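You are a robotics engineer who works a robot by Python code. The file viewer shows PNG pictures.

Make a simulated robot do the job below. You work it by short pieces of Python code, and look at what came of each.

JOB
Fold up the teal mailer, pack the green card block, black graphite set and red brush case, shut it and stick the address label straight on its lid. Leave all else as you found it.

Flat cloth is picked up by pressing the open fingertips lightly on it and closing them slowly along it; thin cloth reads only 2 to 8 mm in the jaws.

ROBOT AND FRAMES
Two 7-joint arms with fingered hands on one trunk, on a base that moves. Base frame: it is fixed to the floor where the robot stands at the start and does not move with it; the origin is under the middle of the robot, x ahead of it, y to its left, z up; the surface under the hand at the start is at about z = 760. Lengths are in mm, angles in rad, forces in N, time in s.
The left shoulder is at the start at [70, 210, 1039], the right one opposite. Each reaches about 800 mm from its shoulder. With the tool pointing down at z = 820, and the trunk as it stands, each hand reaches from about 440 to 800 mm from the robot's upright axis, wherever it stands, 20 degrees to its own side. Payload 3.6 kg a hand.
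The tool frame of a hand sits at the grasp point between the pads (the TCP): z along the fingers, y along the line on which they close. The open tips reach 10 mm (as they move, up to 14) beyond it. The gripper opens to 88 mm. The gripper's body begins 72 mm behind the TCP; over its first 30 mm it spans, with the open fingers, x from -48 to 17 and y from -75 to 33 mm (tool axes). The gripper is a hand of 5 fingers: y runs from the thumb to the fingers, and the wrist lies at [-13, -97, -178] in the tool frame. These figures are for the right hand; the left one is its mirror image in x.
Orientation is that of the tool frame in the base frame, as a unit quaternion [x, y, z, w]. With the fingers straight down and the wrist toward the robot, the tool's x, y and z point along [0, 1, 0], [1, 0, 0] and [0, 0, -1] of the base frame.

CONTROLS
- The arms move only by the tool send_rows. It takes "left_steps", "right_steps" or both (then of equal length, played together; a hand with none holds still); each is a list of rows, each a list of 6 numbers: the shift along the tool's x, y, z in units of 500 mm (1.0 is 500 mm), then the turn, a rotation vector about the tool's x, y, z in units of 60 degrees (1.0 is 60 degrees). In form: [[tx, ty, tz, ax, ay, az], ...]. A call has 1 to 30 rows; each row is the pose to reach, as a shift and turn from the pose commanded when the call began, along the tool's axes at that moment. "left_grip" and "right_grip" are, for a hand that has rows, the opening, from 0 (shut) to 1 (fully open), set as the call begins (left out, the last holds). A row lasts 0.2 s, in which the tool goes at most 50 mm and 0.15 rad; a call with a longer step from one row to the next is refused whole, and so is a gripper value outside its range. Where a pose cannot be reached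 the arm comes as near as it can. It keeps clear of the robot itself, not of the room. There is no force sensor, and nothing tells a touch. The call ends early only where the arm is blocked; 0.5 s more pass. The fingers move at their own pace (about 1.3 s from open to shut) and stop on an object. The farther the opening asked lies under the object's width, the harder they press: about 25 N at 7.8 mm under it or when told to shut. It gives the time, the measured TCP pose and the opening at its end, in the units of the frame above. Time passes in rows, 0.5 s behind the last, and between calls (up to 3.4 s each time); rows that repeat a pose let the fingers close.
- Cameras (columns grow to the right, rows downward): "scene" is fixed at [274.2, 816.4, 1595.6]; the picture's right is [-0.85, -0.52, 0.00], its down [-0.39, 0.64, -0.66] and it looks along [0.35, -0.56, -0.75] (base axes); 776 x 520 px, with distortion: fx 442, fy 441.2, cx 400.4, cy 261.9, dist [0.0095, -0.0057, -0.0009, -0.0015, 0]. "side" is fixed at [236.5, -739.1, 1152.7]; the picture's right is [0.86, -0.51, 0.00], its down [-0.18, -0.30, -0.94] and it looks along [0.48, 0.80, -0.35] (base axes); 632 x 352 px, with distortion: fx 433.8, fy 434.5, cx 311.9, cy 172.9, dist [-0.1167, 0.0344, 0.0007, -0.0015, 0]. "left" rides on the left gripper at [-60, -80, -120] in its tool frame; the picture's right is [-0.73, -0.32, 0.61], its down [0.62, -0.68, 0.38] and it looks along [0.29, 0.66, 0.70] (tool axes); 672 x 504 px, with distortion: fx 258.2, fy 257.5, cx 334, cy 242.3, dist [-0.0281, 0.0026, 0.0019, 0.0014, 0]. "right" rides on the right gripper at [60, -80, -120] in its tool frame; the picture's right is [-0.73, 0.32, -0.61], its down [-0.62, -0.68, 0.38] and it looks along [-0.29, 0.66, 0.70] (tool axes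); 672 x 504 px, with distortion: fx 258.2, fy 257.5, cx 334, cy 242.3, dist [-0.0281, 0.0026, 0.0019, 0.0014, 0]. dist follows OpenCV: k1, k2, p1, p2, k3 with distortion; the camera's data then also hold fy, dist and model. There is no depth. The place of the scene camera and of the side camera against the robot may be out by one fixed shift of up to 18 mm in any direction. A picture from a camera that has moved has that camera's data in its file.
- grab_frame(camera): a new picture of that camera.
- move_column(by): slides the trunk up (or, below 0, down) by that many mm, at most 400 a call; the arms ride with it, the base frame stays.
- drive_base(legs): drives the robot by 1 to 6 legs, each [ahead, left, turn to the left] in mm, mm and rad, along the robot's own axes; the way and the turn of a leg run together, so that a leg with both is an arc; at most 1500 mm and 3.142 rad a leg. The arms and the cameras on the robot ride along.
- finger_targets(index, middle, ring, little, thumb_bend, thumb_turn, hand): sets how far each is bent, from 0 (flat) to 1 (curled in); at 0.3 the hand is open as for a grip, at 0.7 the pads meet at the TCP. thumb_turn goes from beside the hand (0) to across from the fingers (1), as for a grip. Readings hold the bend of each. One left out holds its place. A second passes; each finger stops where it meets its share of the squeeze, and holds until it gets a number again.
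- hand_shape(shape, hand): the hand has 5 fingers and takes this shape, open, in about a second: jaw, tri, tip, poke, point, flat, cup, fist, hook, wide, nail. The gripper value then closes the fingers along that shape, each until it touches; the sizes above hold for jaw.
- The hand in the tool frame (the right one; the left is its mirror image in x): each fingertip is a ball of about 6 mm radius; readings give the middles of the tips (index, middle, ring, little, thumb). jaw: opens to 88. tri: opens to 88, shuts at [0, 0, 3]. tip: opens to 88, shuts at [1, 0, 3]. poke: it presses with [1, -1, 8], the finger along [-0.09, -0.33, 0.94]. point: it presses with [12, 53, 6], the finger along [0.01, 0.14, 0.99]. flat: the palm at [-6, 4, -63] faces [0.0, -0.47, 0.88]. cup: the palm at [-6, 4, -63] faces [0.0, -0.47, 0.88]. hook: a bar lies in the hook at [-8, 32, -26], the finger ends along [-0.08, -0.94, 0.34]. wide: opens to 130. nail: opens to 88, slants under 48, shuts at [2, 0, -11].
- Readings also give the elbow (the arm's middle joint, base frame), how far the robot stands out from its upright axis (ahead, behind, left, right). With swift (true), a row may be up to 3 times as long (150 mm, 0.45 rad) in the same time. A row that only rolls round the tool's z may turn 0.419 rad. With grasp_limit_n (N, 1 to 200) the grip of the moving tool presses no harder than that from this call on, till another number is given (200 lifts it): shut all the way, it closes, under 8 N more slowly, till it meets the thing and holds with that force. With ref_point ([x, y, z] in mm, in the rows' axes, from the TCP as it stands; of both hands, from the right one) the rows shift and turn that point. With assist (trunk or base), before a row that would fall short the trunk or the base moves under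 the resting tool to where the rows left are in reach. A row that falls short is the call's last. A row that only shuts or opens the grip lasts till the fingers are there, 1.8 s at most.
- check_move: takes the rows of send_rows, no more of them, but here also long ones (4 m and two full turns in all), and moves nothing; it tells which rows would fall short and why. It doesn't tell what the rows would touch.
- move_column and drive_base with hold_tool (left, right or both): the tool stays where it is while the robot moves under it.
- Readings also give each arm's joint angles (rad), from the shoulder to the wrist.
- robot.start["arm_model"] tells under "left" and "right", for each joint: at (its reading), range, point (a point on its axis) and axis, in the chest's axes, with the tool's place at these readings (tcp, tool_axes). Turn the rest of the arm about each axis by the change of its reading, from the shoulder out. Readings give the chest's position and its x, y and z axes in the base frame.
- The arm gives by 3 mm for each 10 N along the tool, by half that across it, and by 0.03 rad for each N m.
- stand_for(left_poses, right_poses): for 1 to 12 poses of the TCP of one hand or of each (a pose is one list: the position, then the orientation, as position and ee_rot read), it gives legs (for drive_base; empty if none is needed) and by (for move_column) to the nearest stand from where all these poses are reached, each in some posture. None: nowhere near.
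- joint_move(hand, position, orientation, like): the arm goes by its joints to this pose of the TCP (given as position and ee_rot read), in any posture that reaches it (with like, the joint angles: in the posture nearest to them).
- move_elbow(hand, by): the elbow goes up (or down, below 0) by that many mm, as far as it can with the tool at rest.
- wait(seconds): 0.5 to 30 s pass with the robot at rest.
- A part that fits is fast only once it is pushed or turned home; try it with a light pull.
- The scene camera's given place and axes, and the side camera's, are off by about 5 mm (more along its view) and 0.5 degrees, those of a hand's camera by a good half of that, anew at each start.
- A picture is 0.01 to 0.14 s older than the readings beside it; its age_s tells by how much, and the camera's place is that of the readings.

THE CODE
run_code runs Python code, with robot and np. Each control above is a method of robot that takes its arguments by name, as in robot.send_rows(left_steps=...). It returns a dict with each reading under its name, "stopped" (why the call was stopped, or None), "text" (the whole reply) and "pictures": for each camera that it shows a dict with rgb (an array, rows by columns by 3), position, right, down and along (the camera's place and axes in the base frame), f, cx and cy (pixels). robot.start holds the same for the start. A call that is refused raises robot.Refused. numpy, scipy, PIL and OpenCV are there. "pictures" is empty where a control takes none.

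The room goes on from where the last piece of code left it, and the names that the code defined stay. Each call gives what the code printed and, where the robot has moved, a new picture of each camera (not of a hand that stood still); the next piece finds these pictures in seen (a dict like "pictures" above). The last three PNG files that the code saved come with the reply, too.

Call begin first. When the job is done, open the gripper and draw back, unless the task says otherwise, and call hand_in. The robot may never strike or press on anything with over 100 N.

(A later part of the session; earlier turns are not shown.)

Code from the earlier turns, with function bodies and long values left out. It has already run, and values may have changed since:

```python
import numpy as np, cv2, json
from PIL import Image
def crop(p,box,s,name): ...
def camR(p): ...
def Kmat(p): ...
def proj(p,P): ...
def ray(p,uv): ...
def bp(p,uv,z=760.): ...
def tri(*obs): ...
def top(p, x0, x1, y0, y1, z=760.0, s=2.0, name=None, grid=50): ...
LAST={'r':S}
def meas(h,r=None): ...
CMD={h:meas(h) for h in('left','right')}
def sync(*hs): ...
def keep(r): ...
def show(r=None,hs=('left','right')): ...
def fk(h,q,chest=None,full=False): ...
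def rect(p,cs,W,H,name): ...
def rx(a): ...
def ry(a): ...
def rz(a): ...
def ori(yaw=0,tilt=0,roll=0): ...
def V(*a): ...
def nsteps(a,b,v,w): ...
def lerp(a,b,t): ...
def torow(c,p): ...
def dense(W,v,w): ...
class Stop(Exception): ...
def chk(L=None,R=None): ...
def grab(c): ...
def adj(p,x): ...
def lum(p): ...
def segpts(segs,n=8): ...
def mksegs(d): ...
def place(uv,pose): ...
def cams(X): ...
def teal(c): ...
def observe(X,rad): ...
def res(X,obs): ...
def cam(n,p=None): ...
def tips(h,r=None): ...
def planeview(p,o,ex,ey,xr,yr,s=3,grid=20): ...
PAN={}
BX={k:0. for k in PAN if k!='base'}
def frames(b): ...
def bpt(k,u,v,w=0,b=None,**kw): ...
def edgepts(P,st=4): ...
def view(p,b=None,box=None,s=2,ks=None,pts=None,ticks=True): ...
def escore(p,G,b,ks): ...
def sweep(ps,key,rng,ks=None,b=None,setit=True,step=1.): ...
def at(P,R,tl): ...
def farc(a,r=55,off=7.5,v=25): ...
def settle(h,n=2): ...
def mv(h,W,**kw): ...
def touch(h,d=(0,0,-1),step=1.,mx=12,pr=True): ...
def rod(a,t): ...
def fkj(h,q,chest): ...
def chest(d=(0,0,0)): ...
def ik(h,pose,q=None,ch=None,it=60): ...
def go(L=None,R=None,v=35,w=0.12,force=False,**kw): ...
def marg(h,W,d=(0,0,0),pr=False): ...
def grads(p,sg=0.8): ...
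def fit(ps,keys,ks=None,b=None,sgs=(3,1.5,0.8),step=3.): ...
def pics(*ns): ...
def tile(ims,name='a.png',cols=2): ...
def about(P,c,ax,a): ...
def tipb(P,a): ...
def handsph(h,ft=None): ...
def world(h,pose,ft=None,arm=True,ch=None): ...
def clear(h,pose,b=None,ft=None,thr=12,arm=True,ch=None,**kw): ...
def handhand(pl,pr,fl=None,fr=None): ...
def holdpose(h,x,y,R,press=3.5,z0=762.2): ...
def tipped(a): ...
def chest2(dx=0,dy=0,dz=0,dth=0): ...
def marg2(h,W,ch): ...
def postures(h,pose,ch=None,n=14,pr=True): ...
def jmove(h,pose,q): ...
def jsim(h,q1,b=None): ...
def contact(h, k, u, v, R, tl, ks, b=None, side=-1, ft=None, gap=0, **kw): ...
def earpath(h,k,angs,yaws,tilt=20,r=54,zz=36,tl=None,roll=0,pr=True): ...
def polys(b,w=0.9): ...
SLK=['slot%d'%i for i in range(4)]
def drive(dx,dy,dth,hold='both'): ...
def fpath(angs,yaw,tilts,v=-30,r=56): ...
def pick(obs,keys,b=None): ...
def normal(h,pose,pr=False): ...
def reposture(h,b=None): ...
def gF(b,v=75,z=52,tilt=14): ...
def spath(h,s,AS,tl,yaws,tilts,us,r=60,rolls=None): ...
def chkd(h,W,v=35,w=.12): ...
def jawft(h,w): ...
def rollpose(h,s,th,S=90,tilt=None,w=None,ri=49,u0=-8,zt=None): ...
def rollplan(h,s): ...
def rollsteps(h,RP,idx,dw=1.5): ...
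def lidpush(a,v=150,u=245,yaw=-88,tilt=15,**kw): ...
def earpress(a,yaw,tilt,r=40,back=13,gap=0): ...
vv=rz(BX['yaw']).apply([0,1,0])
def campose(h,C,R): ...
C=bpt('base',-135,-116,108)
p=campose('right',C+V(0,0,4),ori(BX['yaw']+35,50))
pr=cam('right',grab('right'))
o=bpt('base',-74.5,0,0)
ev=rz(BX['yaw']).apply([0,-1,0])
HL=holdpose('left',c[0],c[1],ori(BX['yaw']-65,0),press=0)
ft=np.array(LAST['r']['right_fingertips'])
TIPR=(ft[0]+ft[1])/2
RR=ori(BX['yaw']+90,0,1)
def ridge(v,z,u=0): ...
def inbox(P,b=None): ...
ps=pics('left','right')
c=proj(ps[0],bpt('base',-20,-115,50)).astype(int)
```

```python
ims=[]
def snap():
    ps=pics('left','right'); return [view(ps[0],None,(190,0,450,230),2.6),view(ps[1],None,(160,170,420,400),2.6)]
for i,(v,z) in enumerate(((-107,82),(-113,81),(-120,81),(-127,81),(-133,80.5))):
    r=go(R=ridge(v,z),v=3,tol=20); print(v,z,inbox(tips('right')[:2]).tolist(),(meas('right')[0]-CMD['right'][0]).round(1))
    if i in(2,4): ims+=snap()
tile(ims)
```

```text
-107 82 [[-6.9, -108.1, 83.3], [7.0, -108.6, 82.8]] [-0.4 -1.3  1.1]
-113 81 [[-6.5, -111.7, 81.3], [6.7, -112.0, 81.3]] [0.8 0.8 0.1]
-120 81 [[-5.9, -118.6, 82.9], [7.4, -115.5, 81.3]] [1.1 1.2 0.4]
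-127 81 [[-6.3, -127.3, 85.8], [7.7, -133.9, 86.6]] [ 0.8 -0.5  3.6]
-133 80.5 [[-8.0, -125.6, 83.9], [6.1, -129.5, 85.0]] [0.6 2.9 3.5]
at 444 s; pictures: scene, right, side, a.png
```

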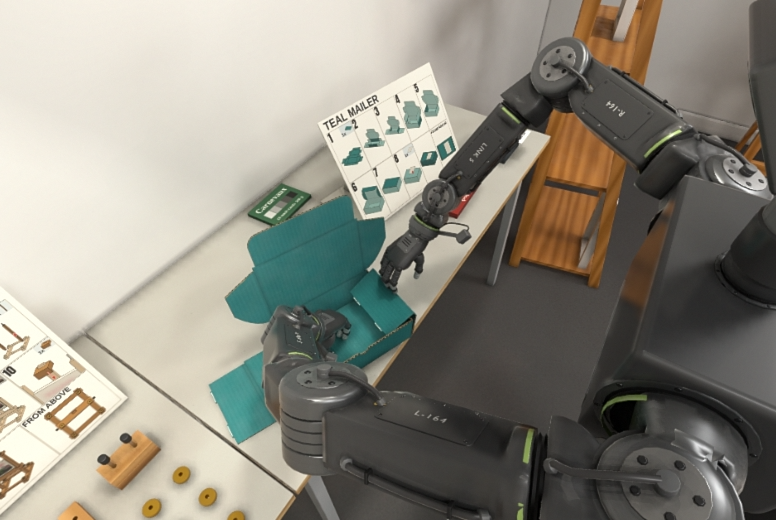

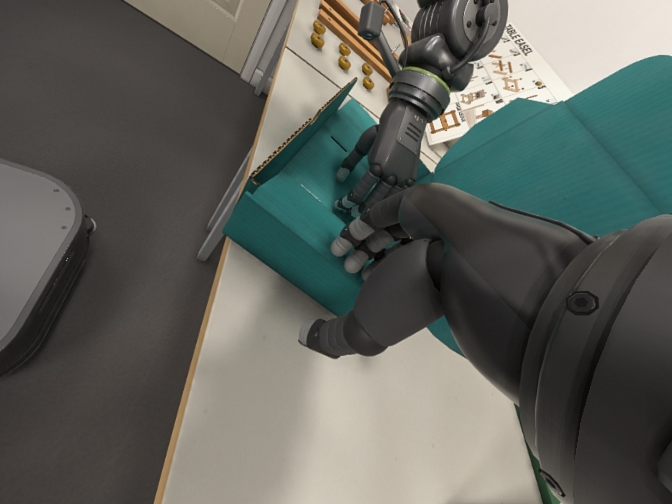

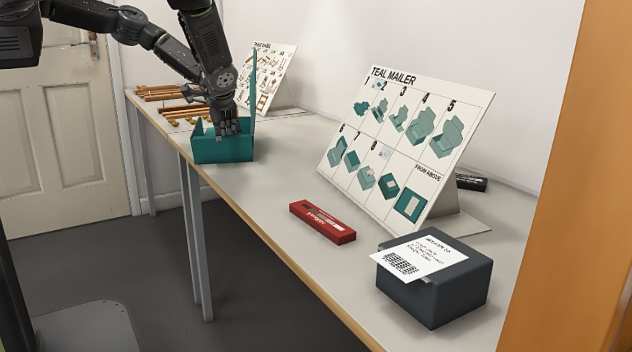

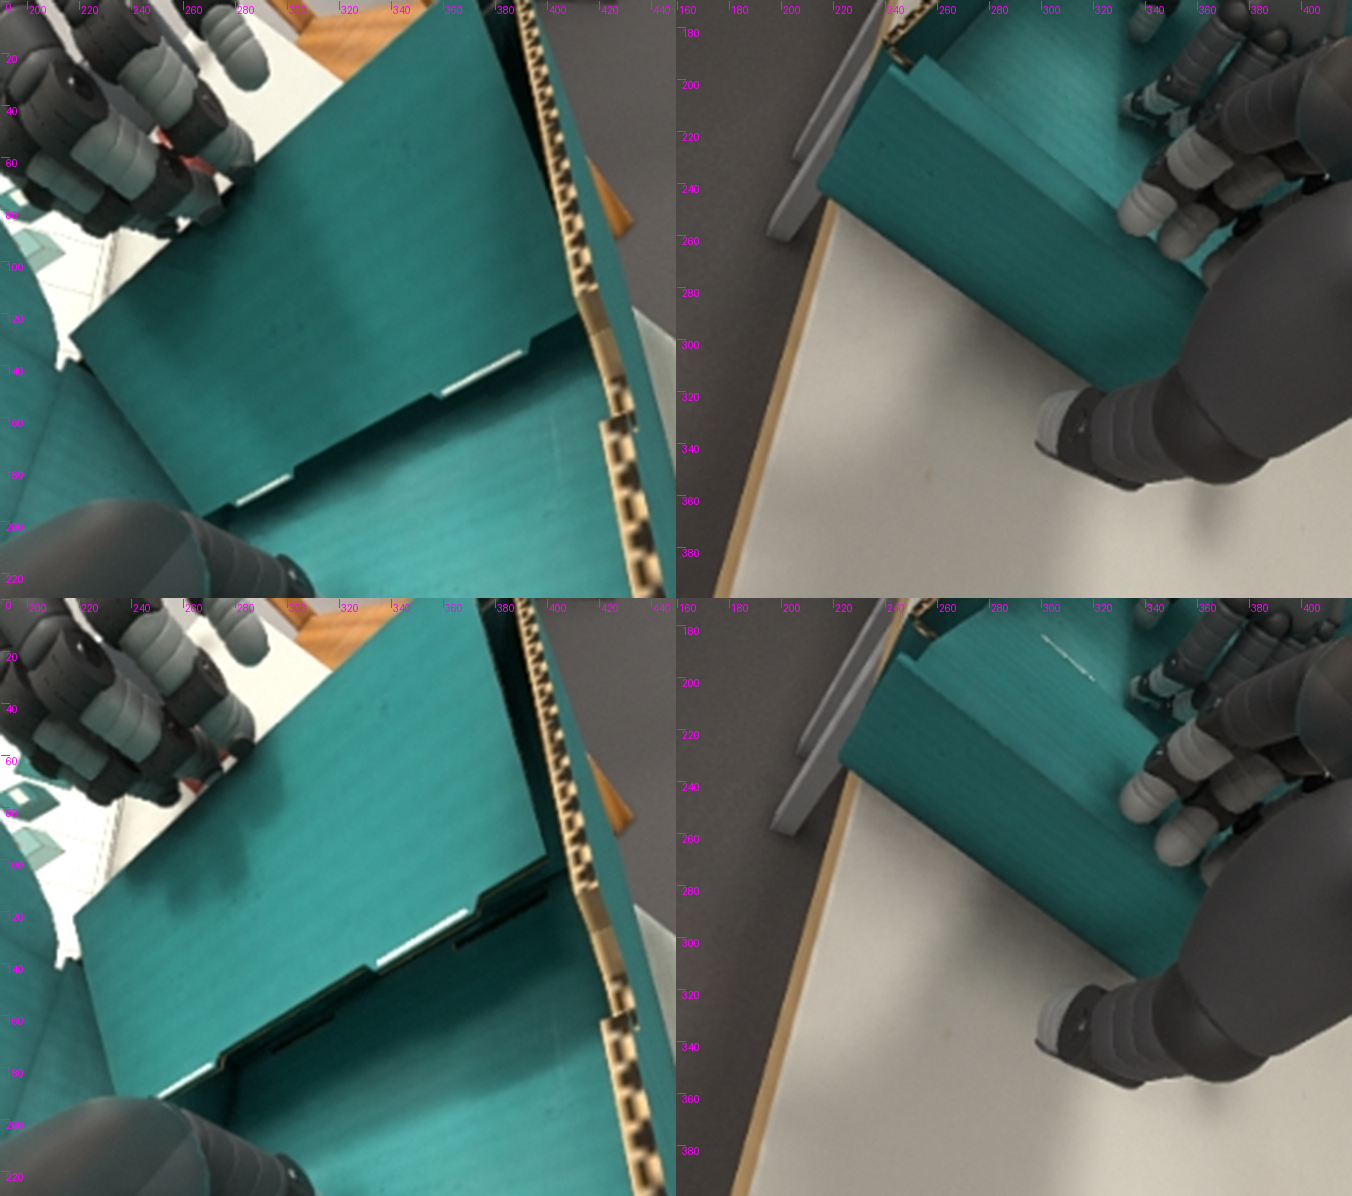

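```python
ims=[]
def snap2():
    ps=pics('left','right'); return [view(ps[0],None,(170,0,430,230),2.6),view(ps[1],None,(210,150,400,320),3.5)]
for i,(v,z) in enumerate(((-138,79),(-141,76),(-141,73))):
    r=go(R=[ridge(v,z)]*2,v=3,tol=20); print(v,z,inbox(tips('right')[:2]).tolist(),(meas('right')[0]-CMD['right'][0]).round(1))
    if i in(0,2): ims+=snap2()
tile(ims)
```

```text
-138 79 [[-7.1, -143.0, 82.8], [6.9, -140.5, 82.0]] [-0.6 -1.8  2.2]
-141 76 [[-6.8, -142.4, 80.1], [6.7, -144.5, 79.8]] [-0.5 -1.6  3.2]
-141 73 [[-7.0, -142.7, 78.6], [6.7, -144.6, 79.5]] [-0.6 -1.7  5.8]
at 447 s; pictures: scene, right, side, a.png
```

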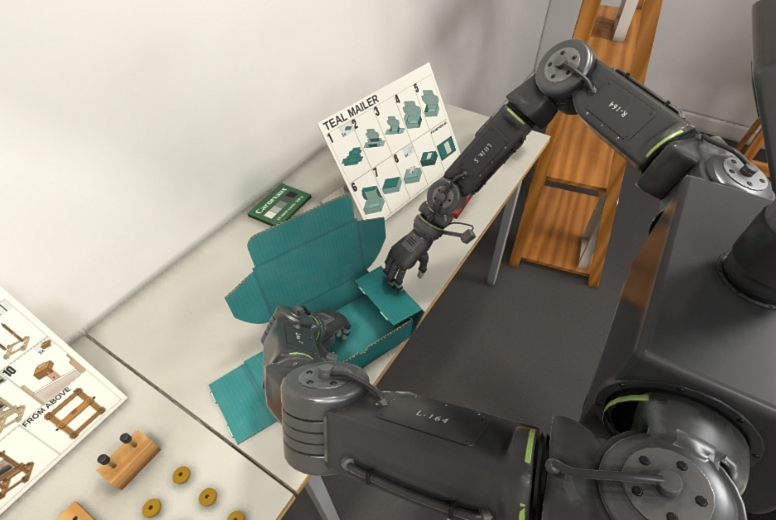

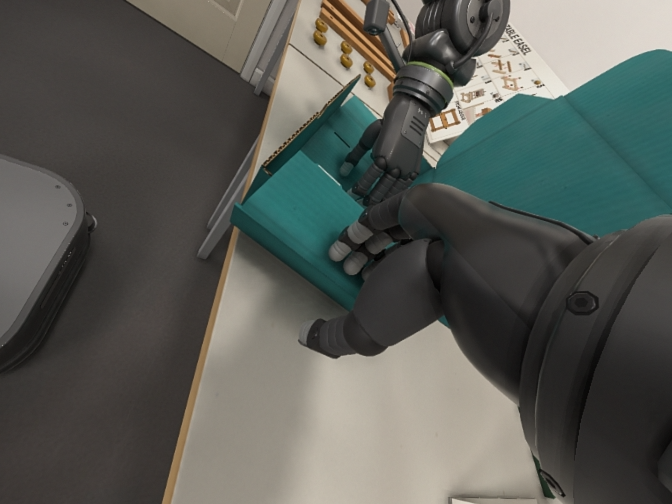

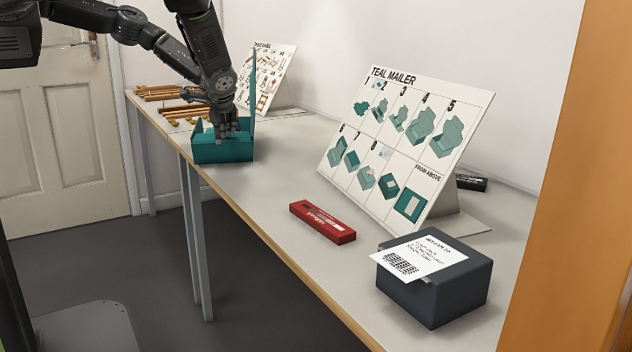

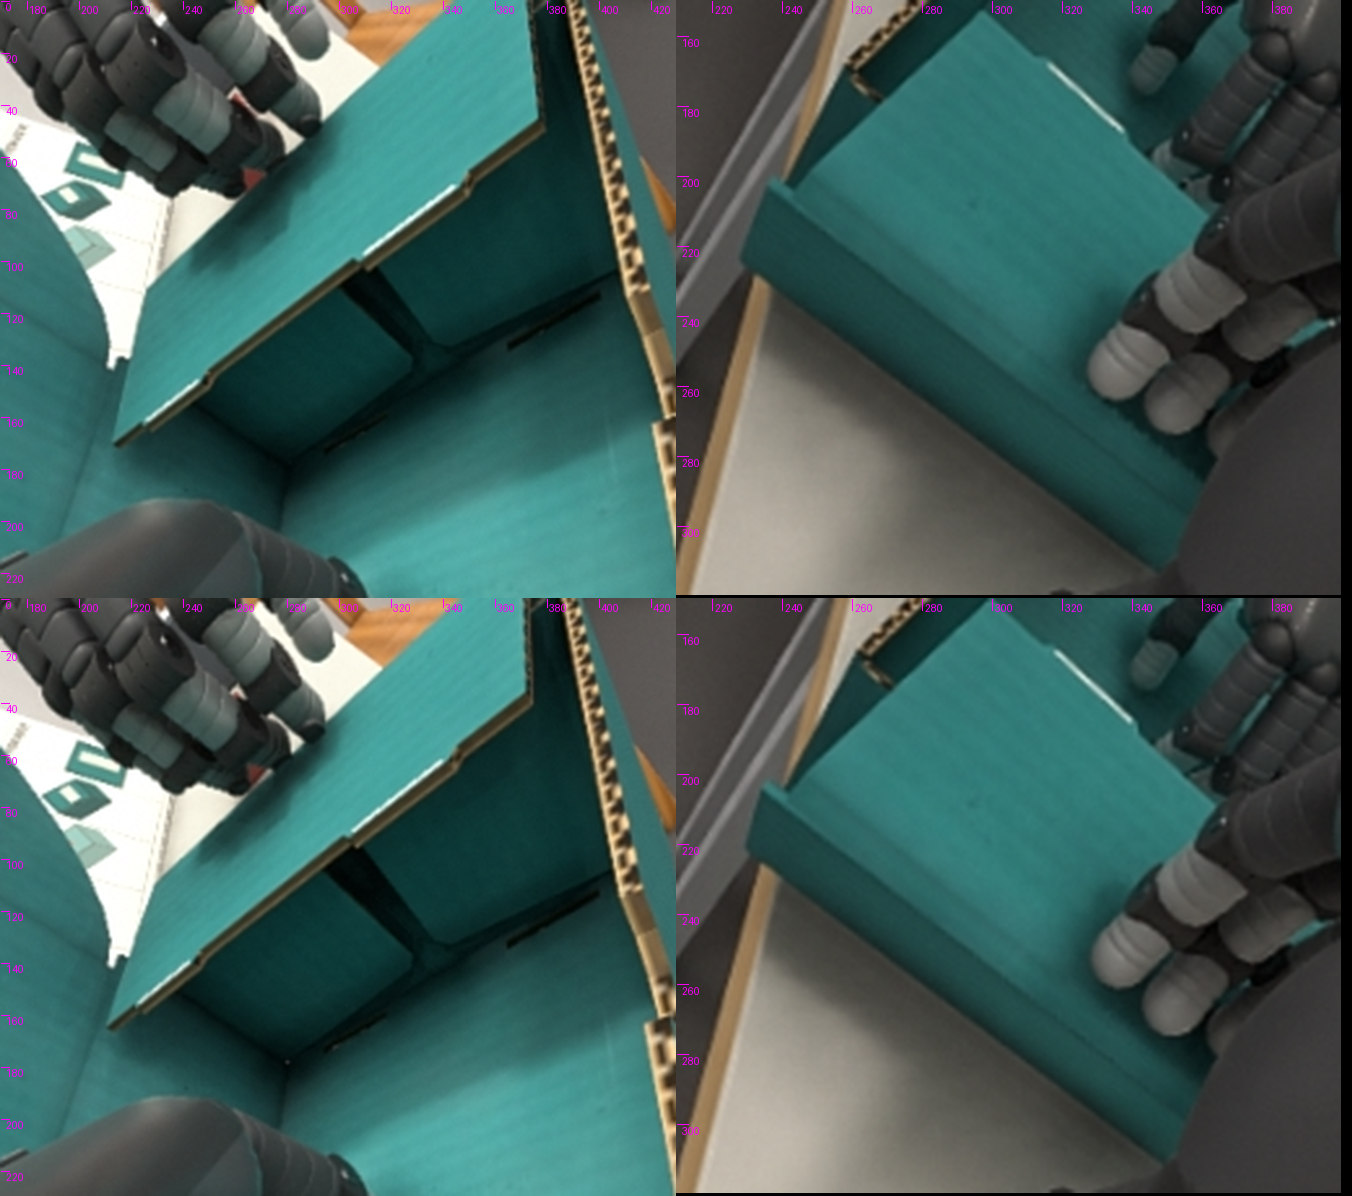

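```python
import inspect
ps=pics('left','right','scene','side')
print(PAN)
Image.fromarray(ps[0]['rgb']).resize((1344,1008),Image.LANCZOS).save('l.png')
Image.fromarray(ps[1]['rgb']).resize((1344,1008),Image.LANCZOS).save('r.png')
tile([view(ps[2],None,None,1.6),view(ps[3],None,None,1.6)])
print(inbox(tips('right')).round(1))
```

```text
{'base': (None, None, None, [(-77.5, -121.5), (78.5, -121.5), (78.5, 121.5), (-77.5, 121.5)]), 'F': ('base', (-77.5, 0), (-1, 0), [(-77.5, -119), (-150.2, -119), (-150.2, -10), (-141, -6), (-141, 6), (-150.2, 10), (-150.2, 119), (-77.5, 119)]), 'B': ('base', (78.5, 0), (1, 0), [(78.5, -118.5), (152.5, -118.5), (152.5, 118.5), (78.5, 118.5)]), 'lid': ('B', (152.5, 0), (1, 0), [(152.5, -109.5), (304, -109.5), (304, 109.5), (152.5, 109.5)]), 'tuck': ('lid', (304, 0), (1, 0), [(304, -105), (357, -105), (369, -99), (374, -87), (374, 87), (369, 99), (357, 105), (304, 105)]), 'eFL': ('F', (0, 118.5), (0, 1), [(-80.5, 118.5), (-80.5, 187), (-85, 191.5), (-132, 191.5), (-145, 166), (-148.5, 118.5)]), 'eBL': ('B', (0, 118.5), (0, 1), [(81.5, 118.5), (81.5, 187), (86, 191.5), (134, 191.5), (146.8, 166), (149.6, 118.5)]), 'SL': ('base', (0, 121.5), (0, 1), [(-78, 121.5), (-78, 195), (79.5, 195), (79.5, 121.5)]), 'TL': ('SL', (0, 195), (0, 1), [(-74, 195), (-74, 201.5), (76, 201.5), (76, 195)]), 'IL': ('TL', (0, 201.5), (0, 1), [(-74, 201.5), (-71.3, 272.4), (72.9, 272.4), (76, 201.5)]), 'dL': ('lid', (0, 109.5), (0, 1), [(154, 109.5), (161, 129), (177, 147), (196, 161), (218, 173.8), (275, 173.8), (297.5, 109.5)]), 'eFR': ('F', (0, -118.5), (0, -1), [(-80.5, -118.5), (-80.5, -187), (-85, -191.5), (-132, -191.5), (-145, -166), (-148.5, -118.5)]), 'eBR': ('B', (0, -118.5), (0, -1), [(81.5, -118.5), (81.5, -187), (86, -191.5), (134, -191.5), (146.8, -166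), (149.6, -118.5)]), 'SR': ('base', (0, -121.5), (0, -1), [(-78, -121.5), (-78, -195), (79.5, -195), (79.5, -121.5)]), 'TR': ('SR', (0, -195), (0, -1), [(-74, -195), (-74, -201.5), (76, -201.5), (76, -195)]), 'IR': ('TR', (0, -201.5), (0, -1), [(-74, -201.5), (-71.3, -272.4), (72.9, -272.4), (76, -201.5)]), 'dR': ('lid', (0, -109.5), (0, -1), [(154, -109.5), (161, -129), (177, -147), (196, -161), (218, -173.8), (275, -173.8), (297.5, -109.5)])}
[[  -7.  -142.7   78.6]
 [   6.7 -144.6   79.5]
 [  20.7 -141.8   82.4]
 [  33.6 -140.2   92.8]
 [  -2.1 -199.4   79.2]]
at 447 s; pictures: l.png, r.png
```

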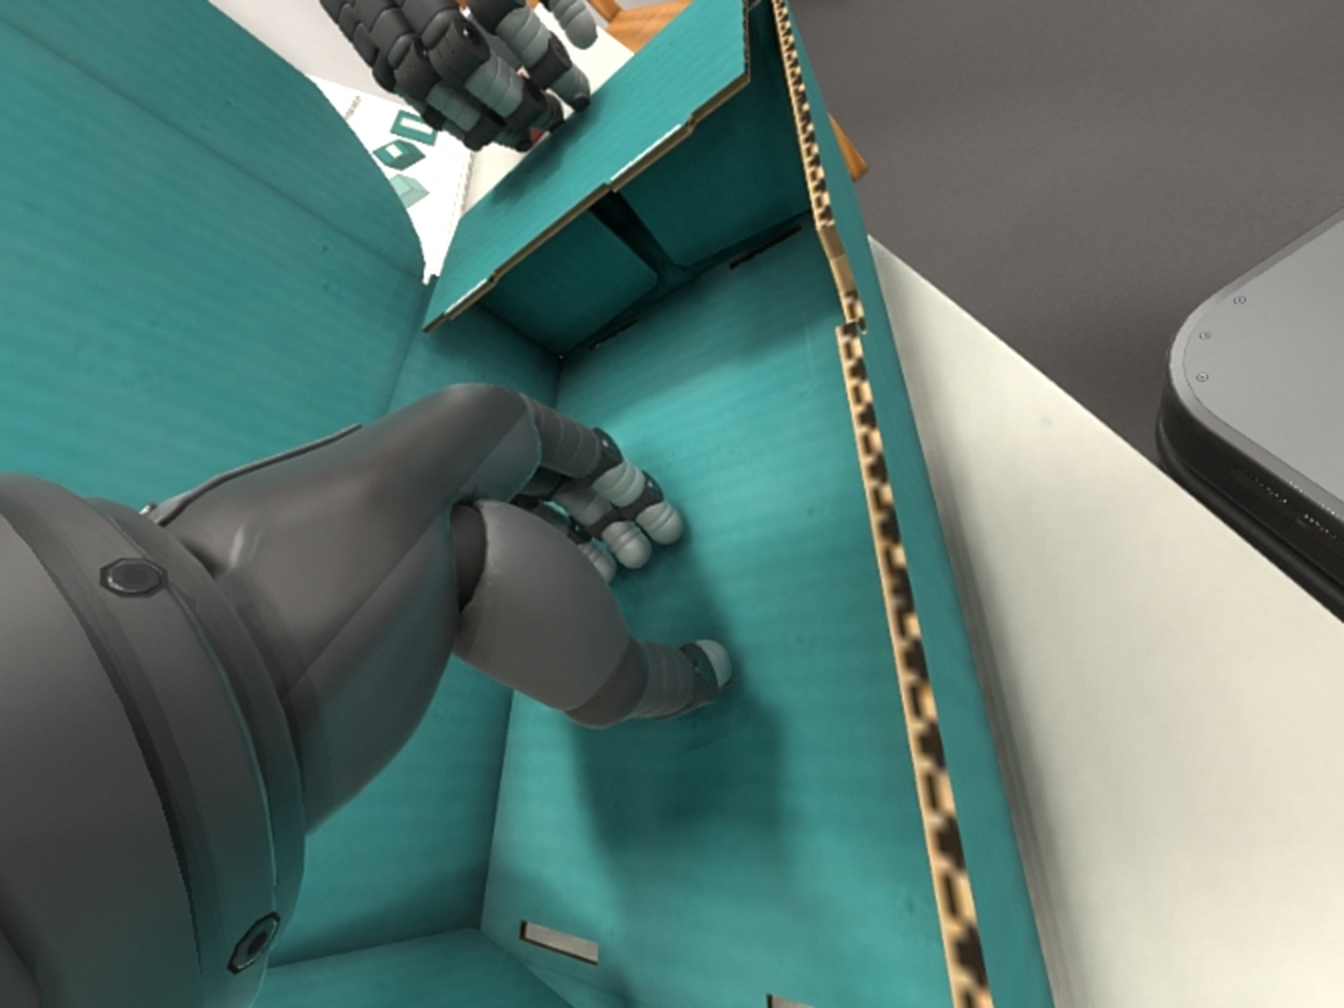

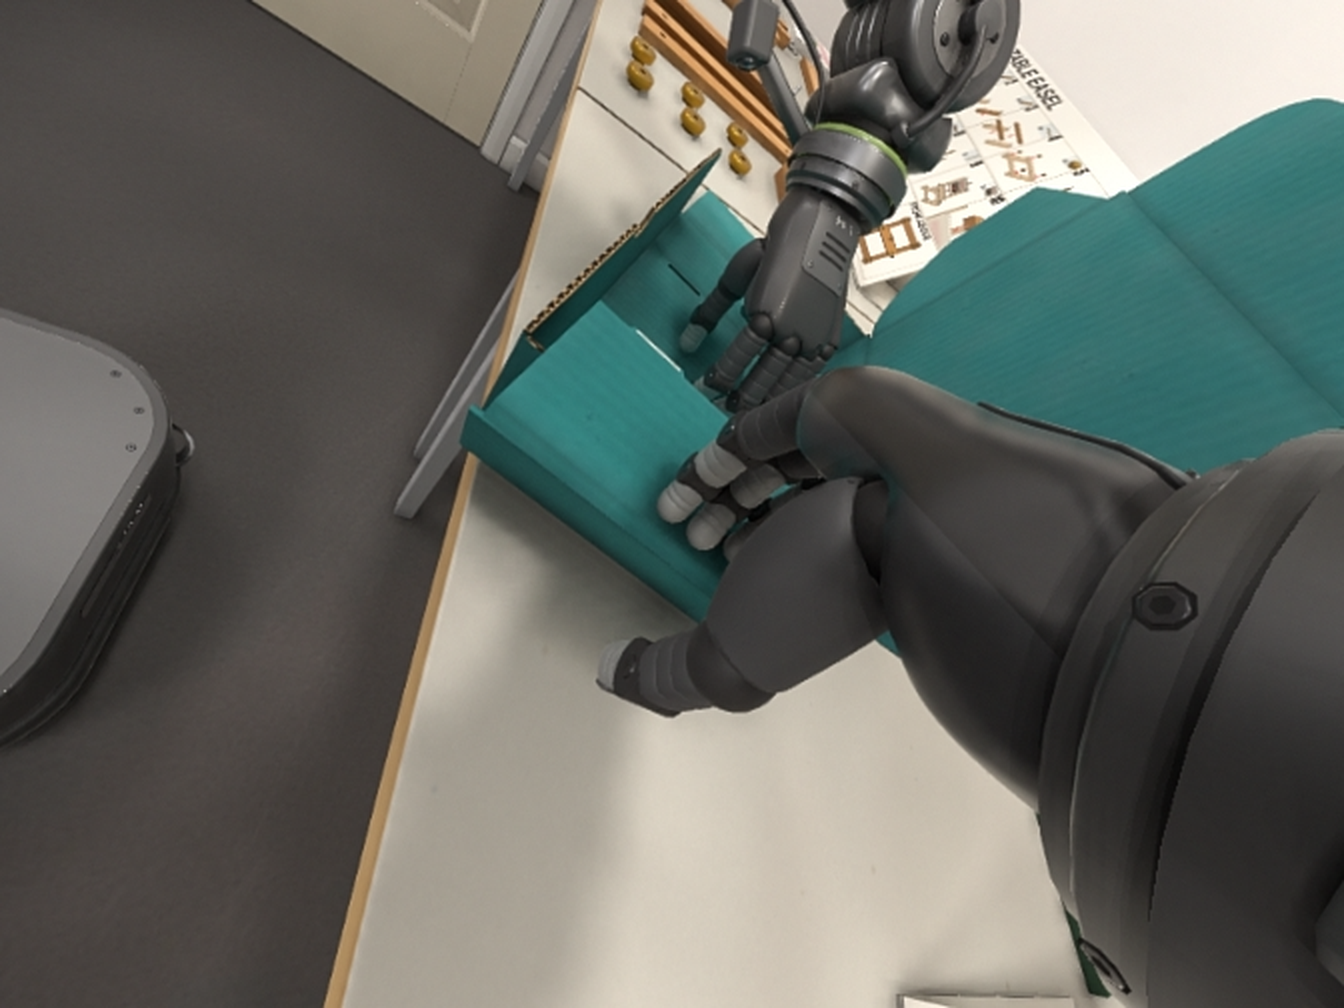

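```python
b={**BX,'SR':70,'TR':80,'IR':30}
print(fit(ps[:2],['SR','TR','IR'],['SR','TR','IR'],b=b))
tile([view(ps[1],b,(210,130,400,330),4,ks=['SR','TR','IR']),view(ps[0],b,(190,0,420,200),4,ks=['SR','TR','IR']),view(ps[1],None,(215,170,295,250),9)])
```

```text
{'SR': 65.8, 'TR': 48.4, 'IR': 64.7}
at 447 s; pictures: a.png
```

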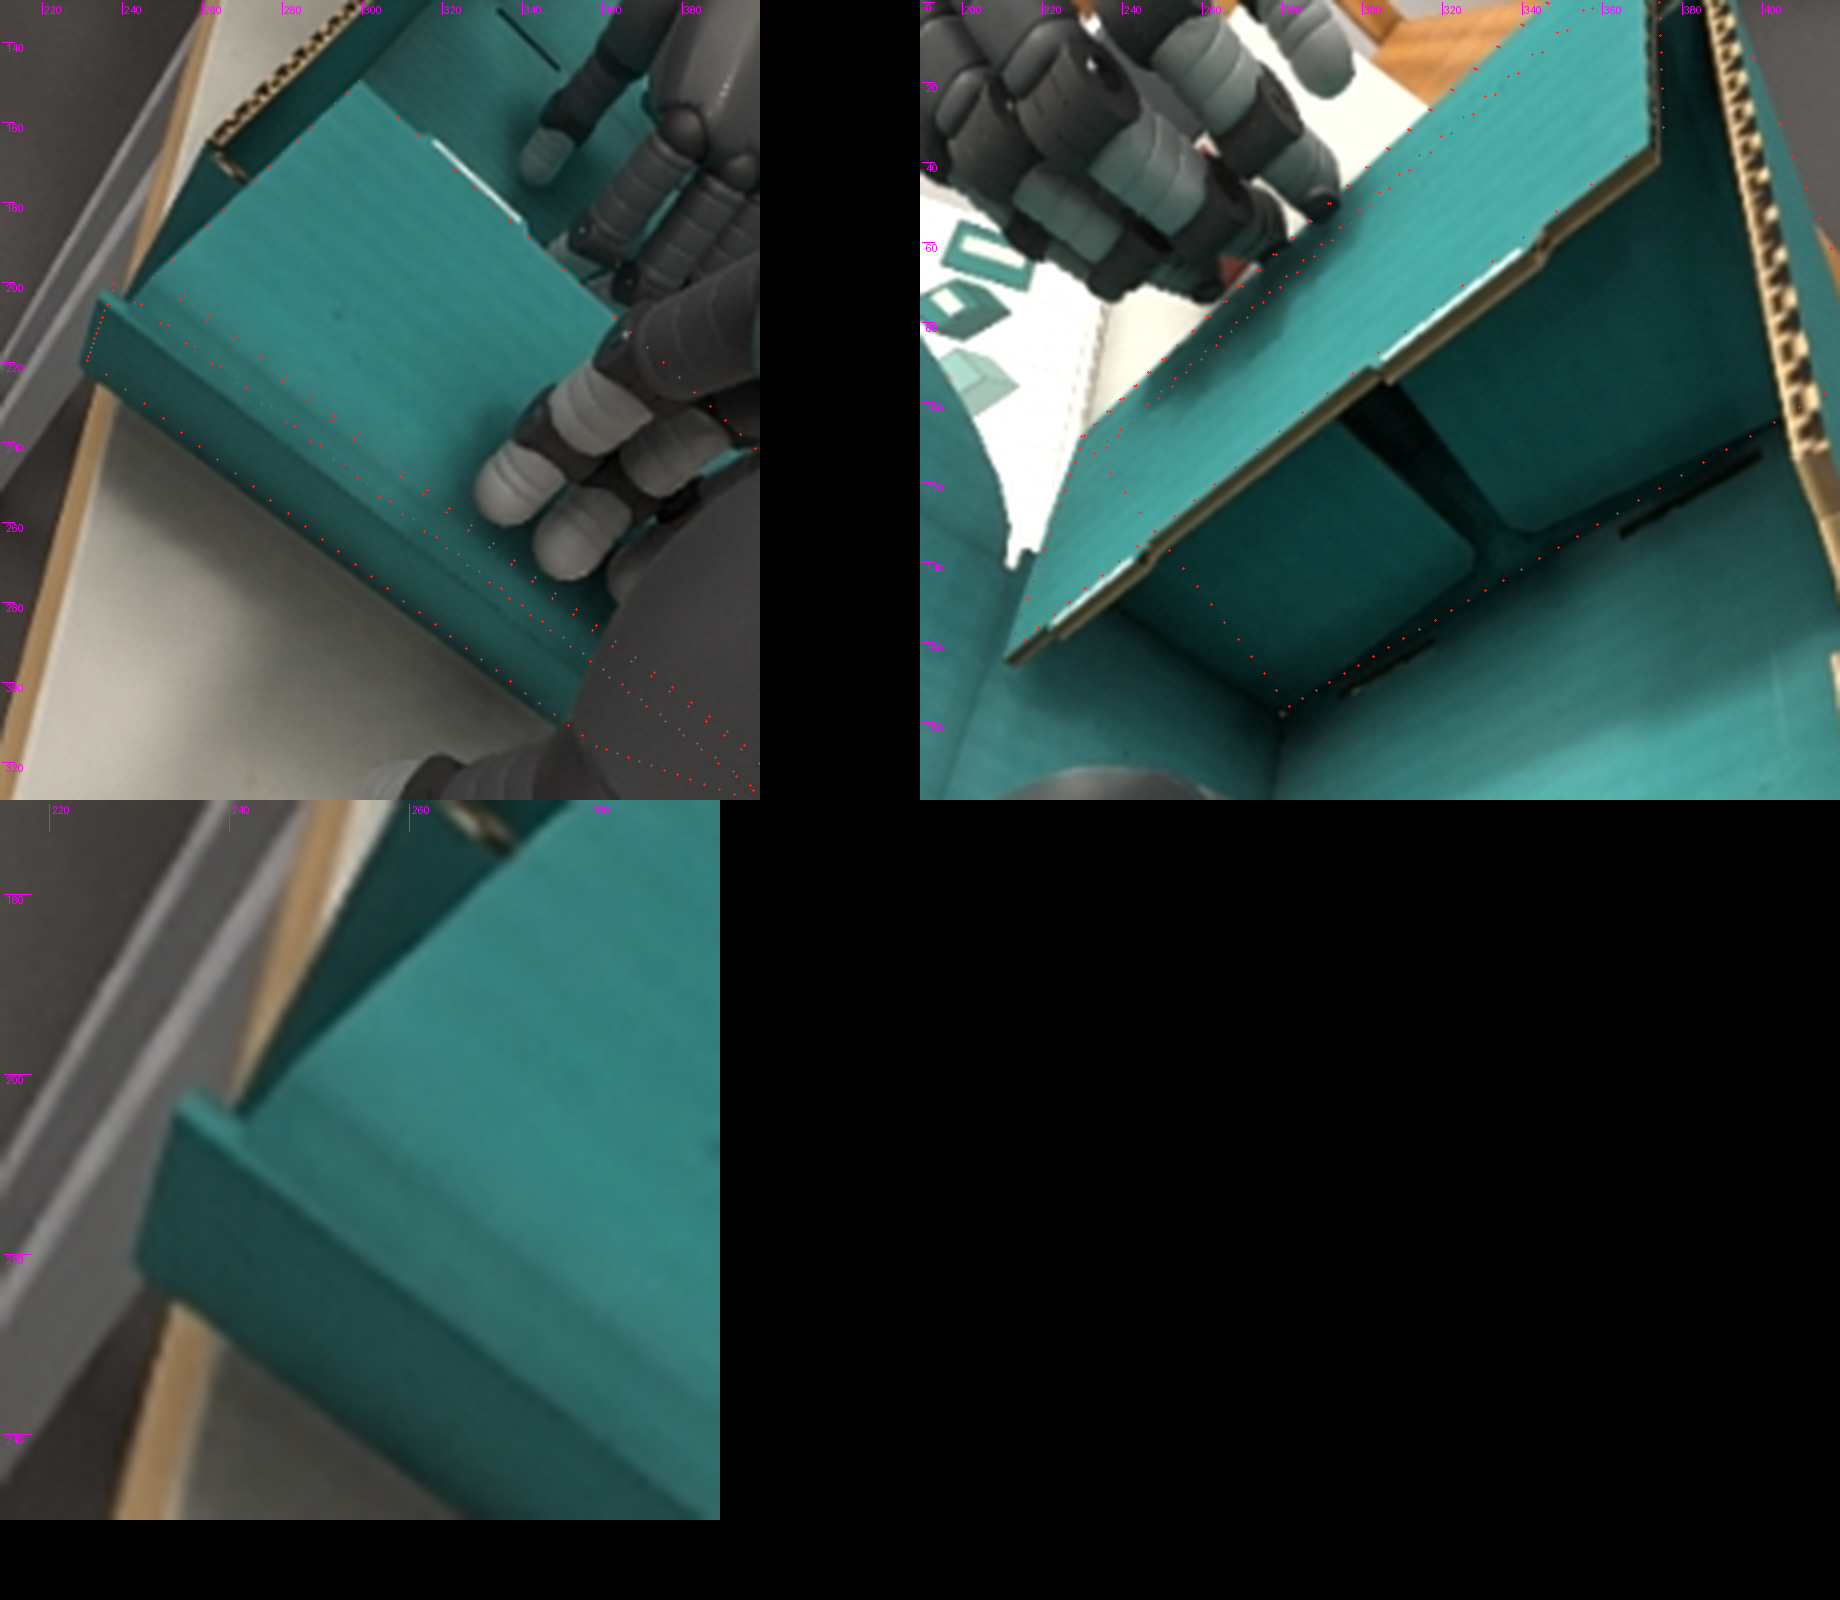

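```python
ims=[]
for v,z in((-140,70),(-139.5,67)):
    go(R=ridge(v,z),v=4,quiet=True)
    print((meas('right')[0]-CMD['right'][0]).round(1),inbox(tips('right')).round(1)[:3].tolist(),LAST['r']['right_bend'])
    ps=pics('left','right'); ims+=[view(ps[1],None,(210,130,400,330),4),view(ps[0],None,(190,0,420,200),4)]
tile(ims)
```

```text
[ 0.1 -0.5  8.2] [[-7.3, -140.8, 79.8], [6.9, -142.2, 79.1], [21.0, -139.5, 81.9]] [0.51, 0.52, 0.5, 0.5, 0.51, 1.0]
[-0.2 -1.1 10.7] [[-6.9, -142.4, 79.7], [7.6, -141.4, 80.0], [20.9, -139.7, 81.5]] [0.52, 0.51, 0.5, 0.5, 0.51, 1.0]
at 449 s; pictures: scene, side, a.png
```

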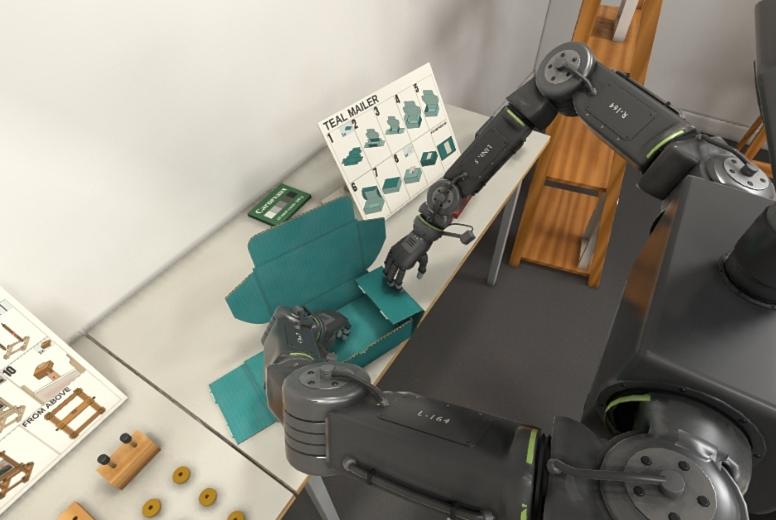

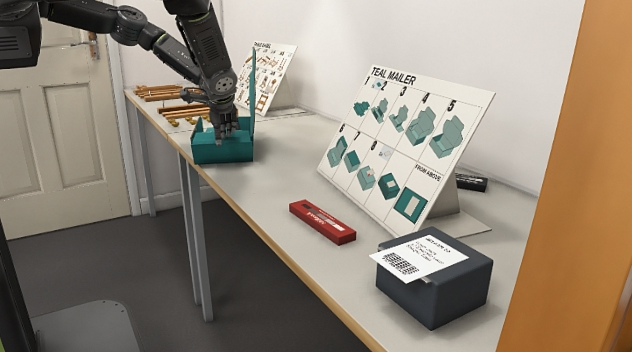

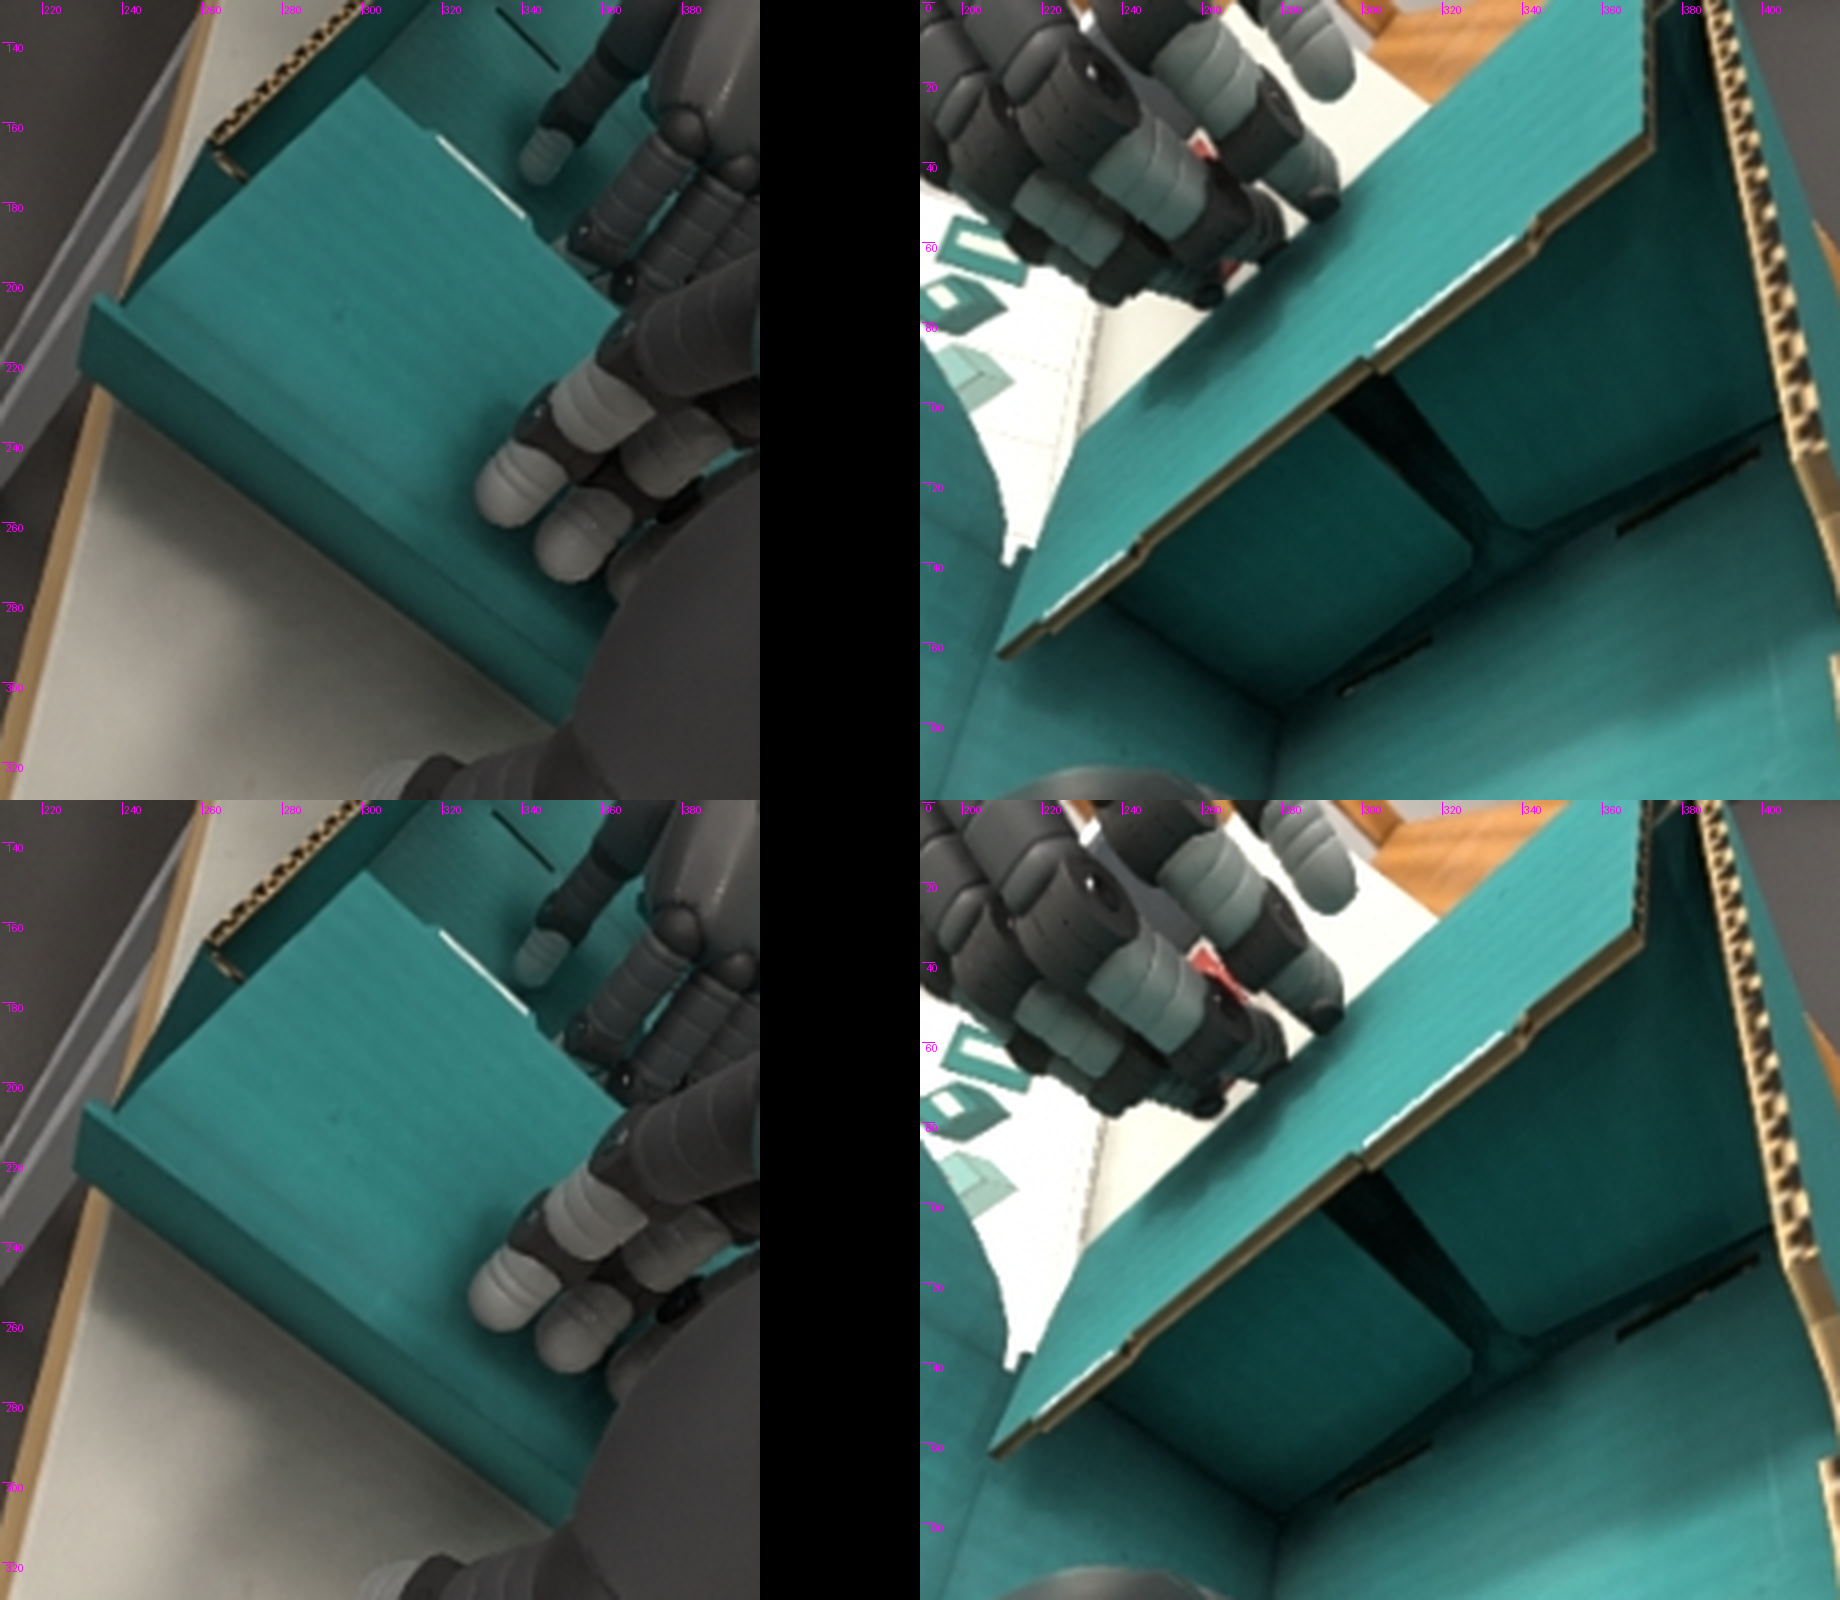

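```python
b={**BX,'SR':68,'TR':95,'IR':12}
print(fit(ps[:2],['SR','TR','IR'],['SR','TR','IR'],b=b,sgs=(1.5,.8)))
eu=rz(BX['yaw']).apply([1,0,0]); ev=rz(BX['yaw']).apply([0,1,0])
print(inbox(ps[1]['position'] if 'position' in ps[1] else ps[1]['C']))
A=planeview(ps[1],bpt('base',-74,0,0),ev,V(0,0,-1),(-170,-70),(-100,-40),s=10,grid=10)
B=planeview(ps[0],bpt('base',76,0,0),ev,V(0,0,-1),(-170,-70),(-100,-40),s=10,grid=10)
tile([Image.fromarray(A),Image.fromarray(B)])
```

```text
{'SR': 70.0, 'TR': 92.7, 'IR': 9.6}
[ -63.2 -252.4  199.6]
at 449 s; pictures: a.png
```

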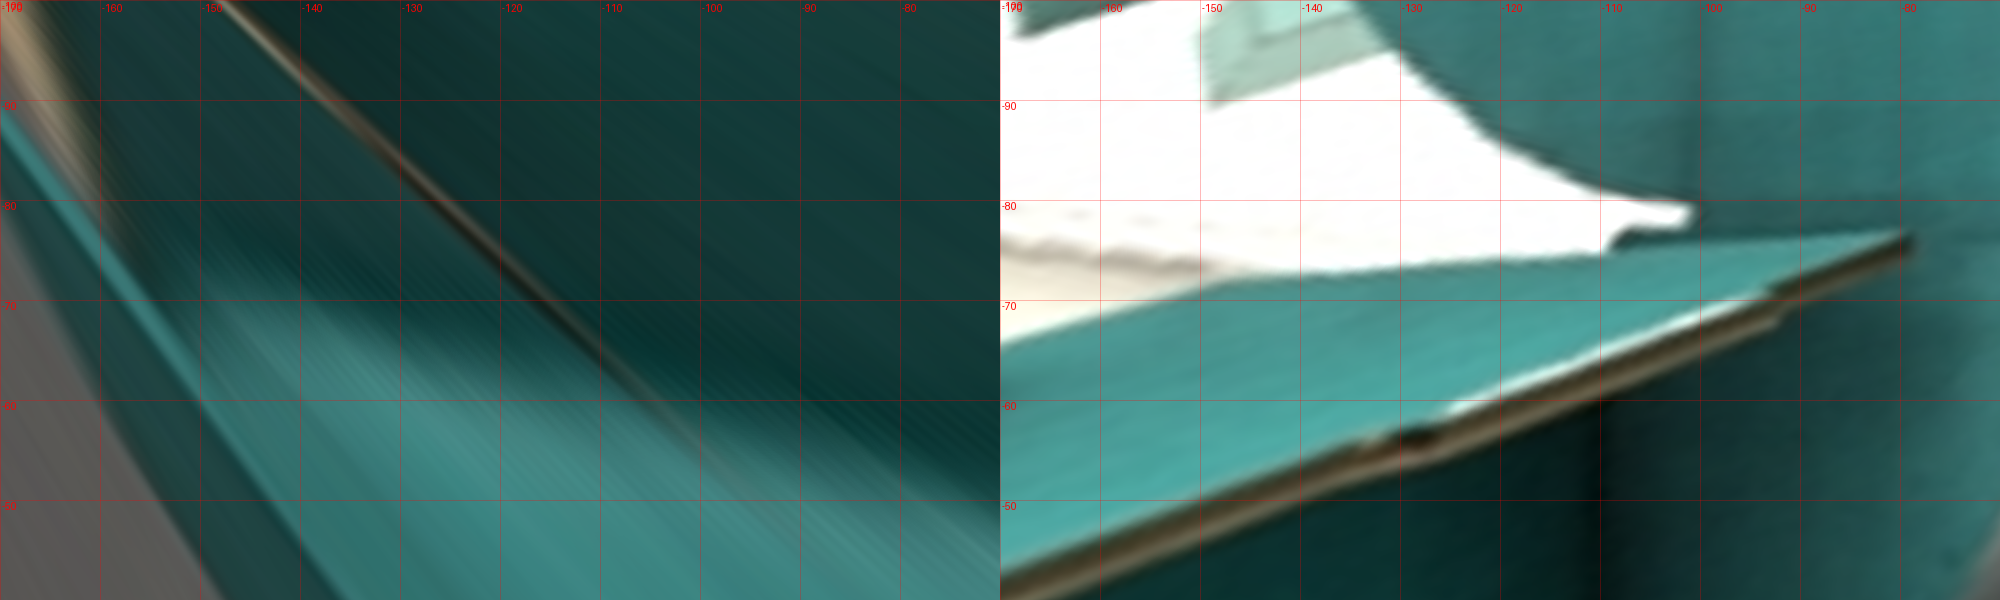

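```python
ims=[]
for v,z in((-138,64.5),(-136.5,62.5)):
    go(R=ridge(v,z),v=4,quiet=True)
    print((meas('right')[0]-CMD['right'][0]).round(1),inbox(tips('right')).round(1)[:3].tolist(),LAST['r']['right_bend'])
    ps=pics('left','right'); ims+=[view(ps[1],None,(210,130,400,330),3.5),Image.fromarray(planeview(ps[0],bpt('base',76,0,0),ev,V(0,0,-1),(-170,-70),(-110,-40),s=10,grid=10))]
tile(ims)
```

```text
time_s: 449.8
left_position: [640.9, 476.1, 773.2]
left_ee_rot: [1.0, 0.028, 0.003, -0.001]
left_grip_width: 34.5
left_shape: jaw
left_bend: [0.54, 0.54, 0.54, 0.54, 0.56, 1.0]
left_fingertips: [[-4.4, 22.3, 3.0], [8.7, 23.9, 2.7], [23.6, 24.1, 0.5], [34.7, 26.1, -10.0], [0.6, -23.9, 2.9]]
left_joint angles: [1.325, 0.213, -2.15, 0.885, -0.506, 0.653, 1.674]
left_elbow: [441.9, 698.5, 1116.8]
right_position: [570.6, 299.0, 842.9]
right_ee_rot: [0.192, 0.981, 0.012, -0.002]
right_grip_width: 43.1
right_shape: jaw
right_bend: [0.52, 0.5, 0.5, 0.5, 0.51, 1.0]
right_fingertips: [[4.7, 25.8, 2.5], [-9.3, 28.5, 2.2], [-23.0, 28.6, 0.4], [-35.7, 30.4, -10.1], [-0.3, -29.0, 3.1]]
right_joint angles:
right [570.6 299.  842.9] err [-0.6 -2.  12.9] [ 1.  -1.  -0.2] w 43.1 q [ 1.75  0.68 -2.5   1.71 -0.51  0.18  1.96] elb [ 408.   56. 1232.]
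t 449.8 stopped None base [85.0, 442.2, 0.012] chest [82.7, 440.8, 1208.4]
Traceback (most recent call last):
  File "code95", line 3, in <module>
    go(R=ridge(v,z),v=4,quiet=True)
    ~~^^^^^^^^^^^^^^^^^^^^^^^^^^^^^
  File "code11", line 36, in go
    return _go(L,R,v=v,w=w,**kw)
  File "code4", line 41, in go
    print(r['text'][:700]); show(r,list(out)); sync(*out); raise Stop(str(r['stopped']))
                                                           ^^^^^^^^^^^^^^^^^^^^^^^^^^^^^
Stop: None
at 450 s; pictures: scene, side
```

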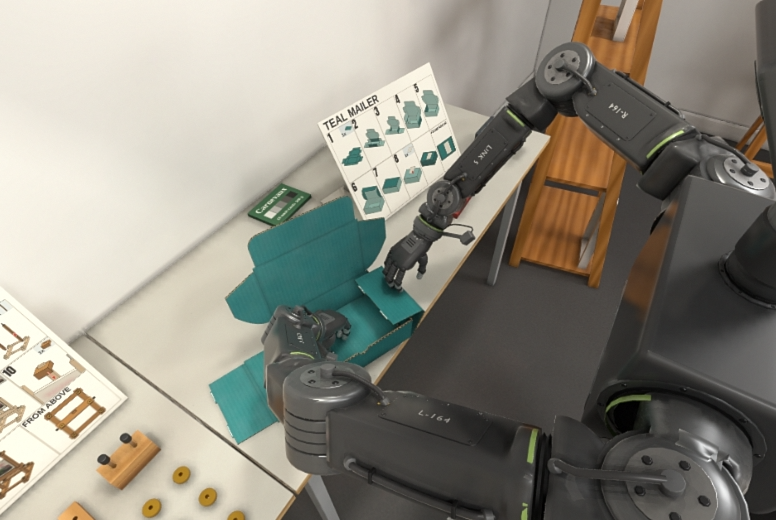

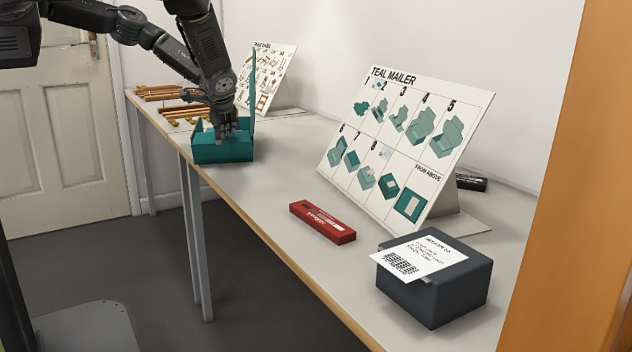

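```python
print(LAST['r']['text'][700:])
ps=pics('left','right'); ims=[view(ps[1],None,(210,130,400,330),3.5),Image.fromarray(planeview(ps[0],bpt('base',76,0,0),ev,V(0,0,-1),(-170,-70),(-110,-40),s=10,grid=10))]
tile(ims)
```

```text
 [1.752, 0.679, -2.501, 1.714, -0.508, 0.178, 1.962]
right_elbow: [407.5, 56.3, 1232.4]
right joints allow a turn about the tool's z of: [0.0, -1.92]
trunk travel left (down, up): [-742.0, 198.0]
robot x, y, heading: [85.0, 442.2, 0.012]
stands out: [610.0, 267.0, 328.0, 470.0]
chest position: [82.7, 440.8, 1208.4]
chest axes: [[0.9999, 0.0124, 0.0021], [-0.0124, 0.9999, 0.0017], [-0.0021, -0.0018, 1.0]]
at 450 s; pictures: a.png
```

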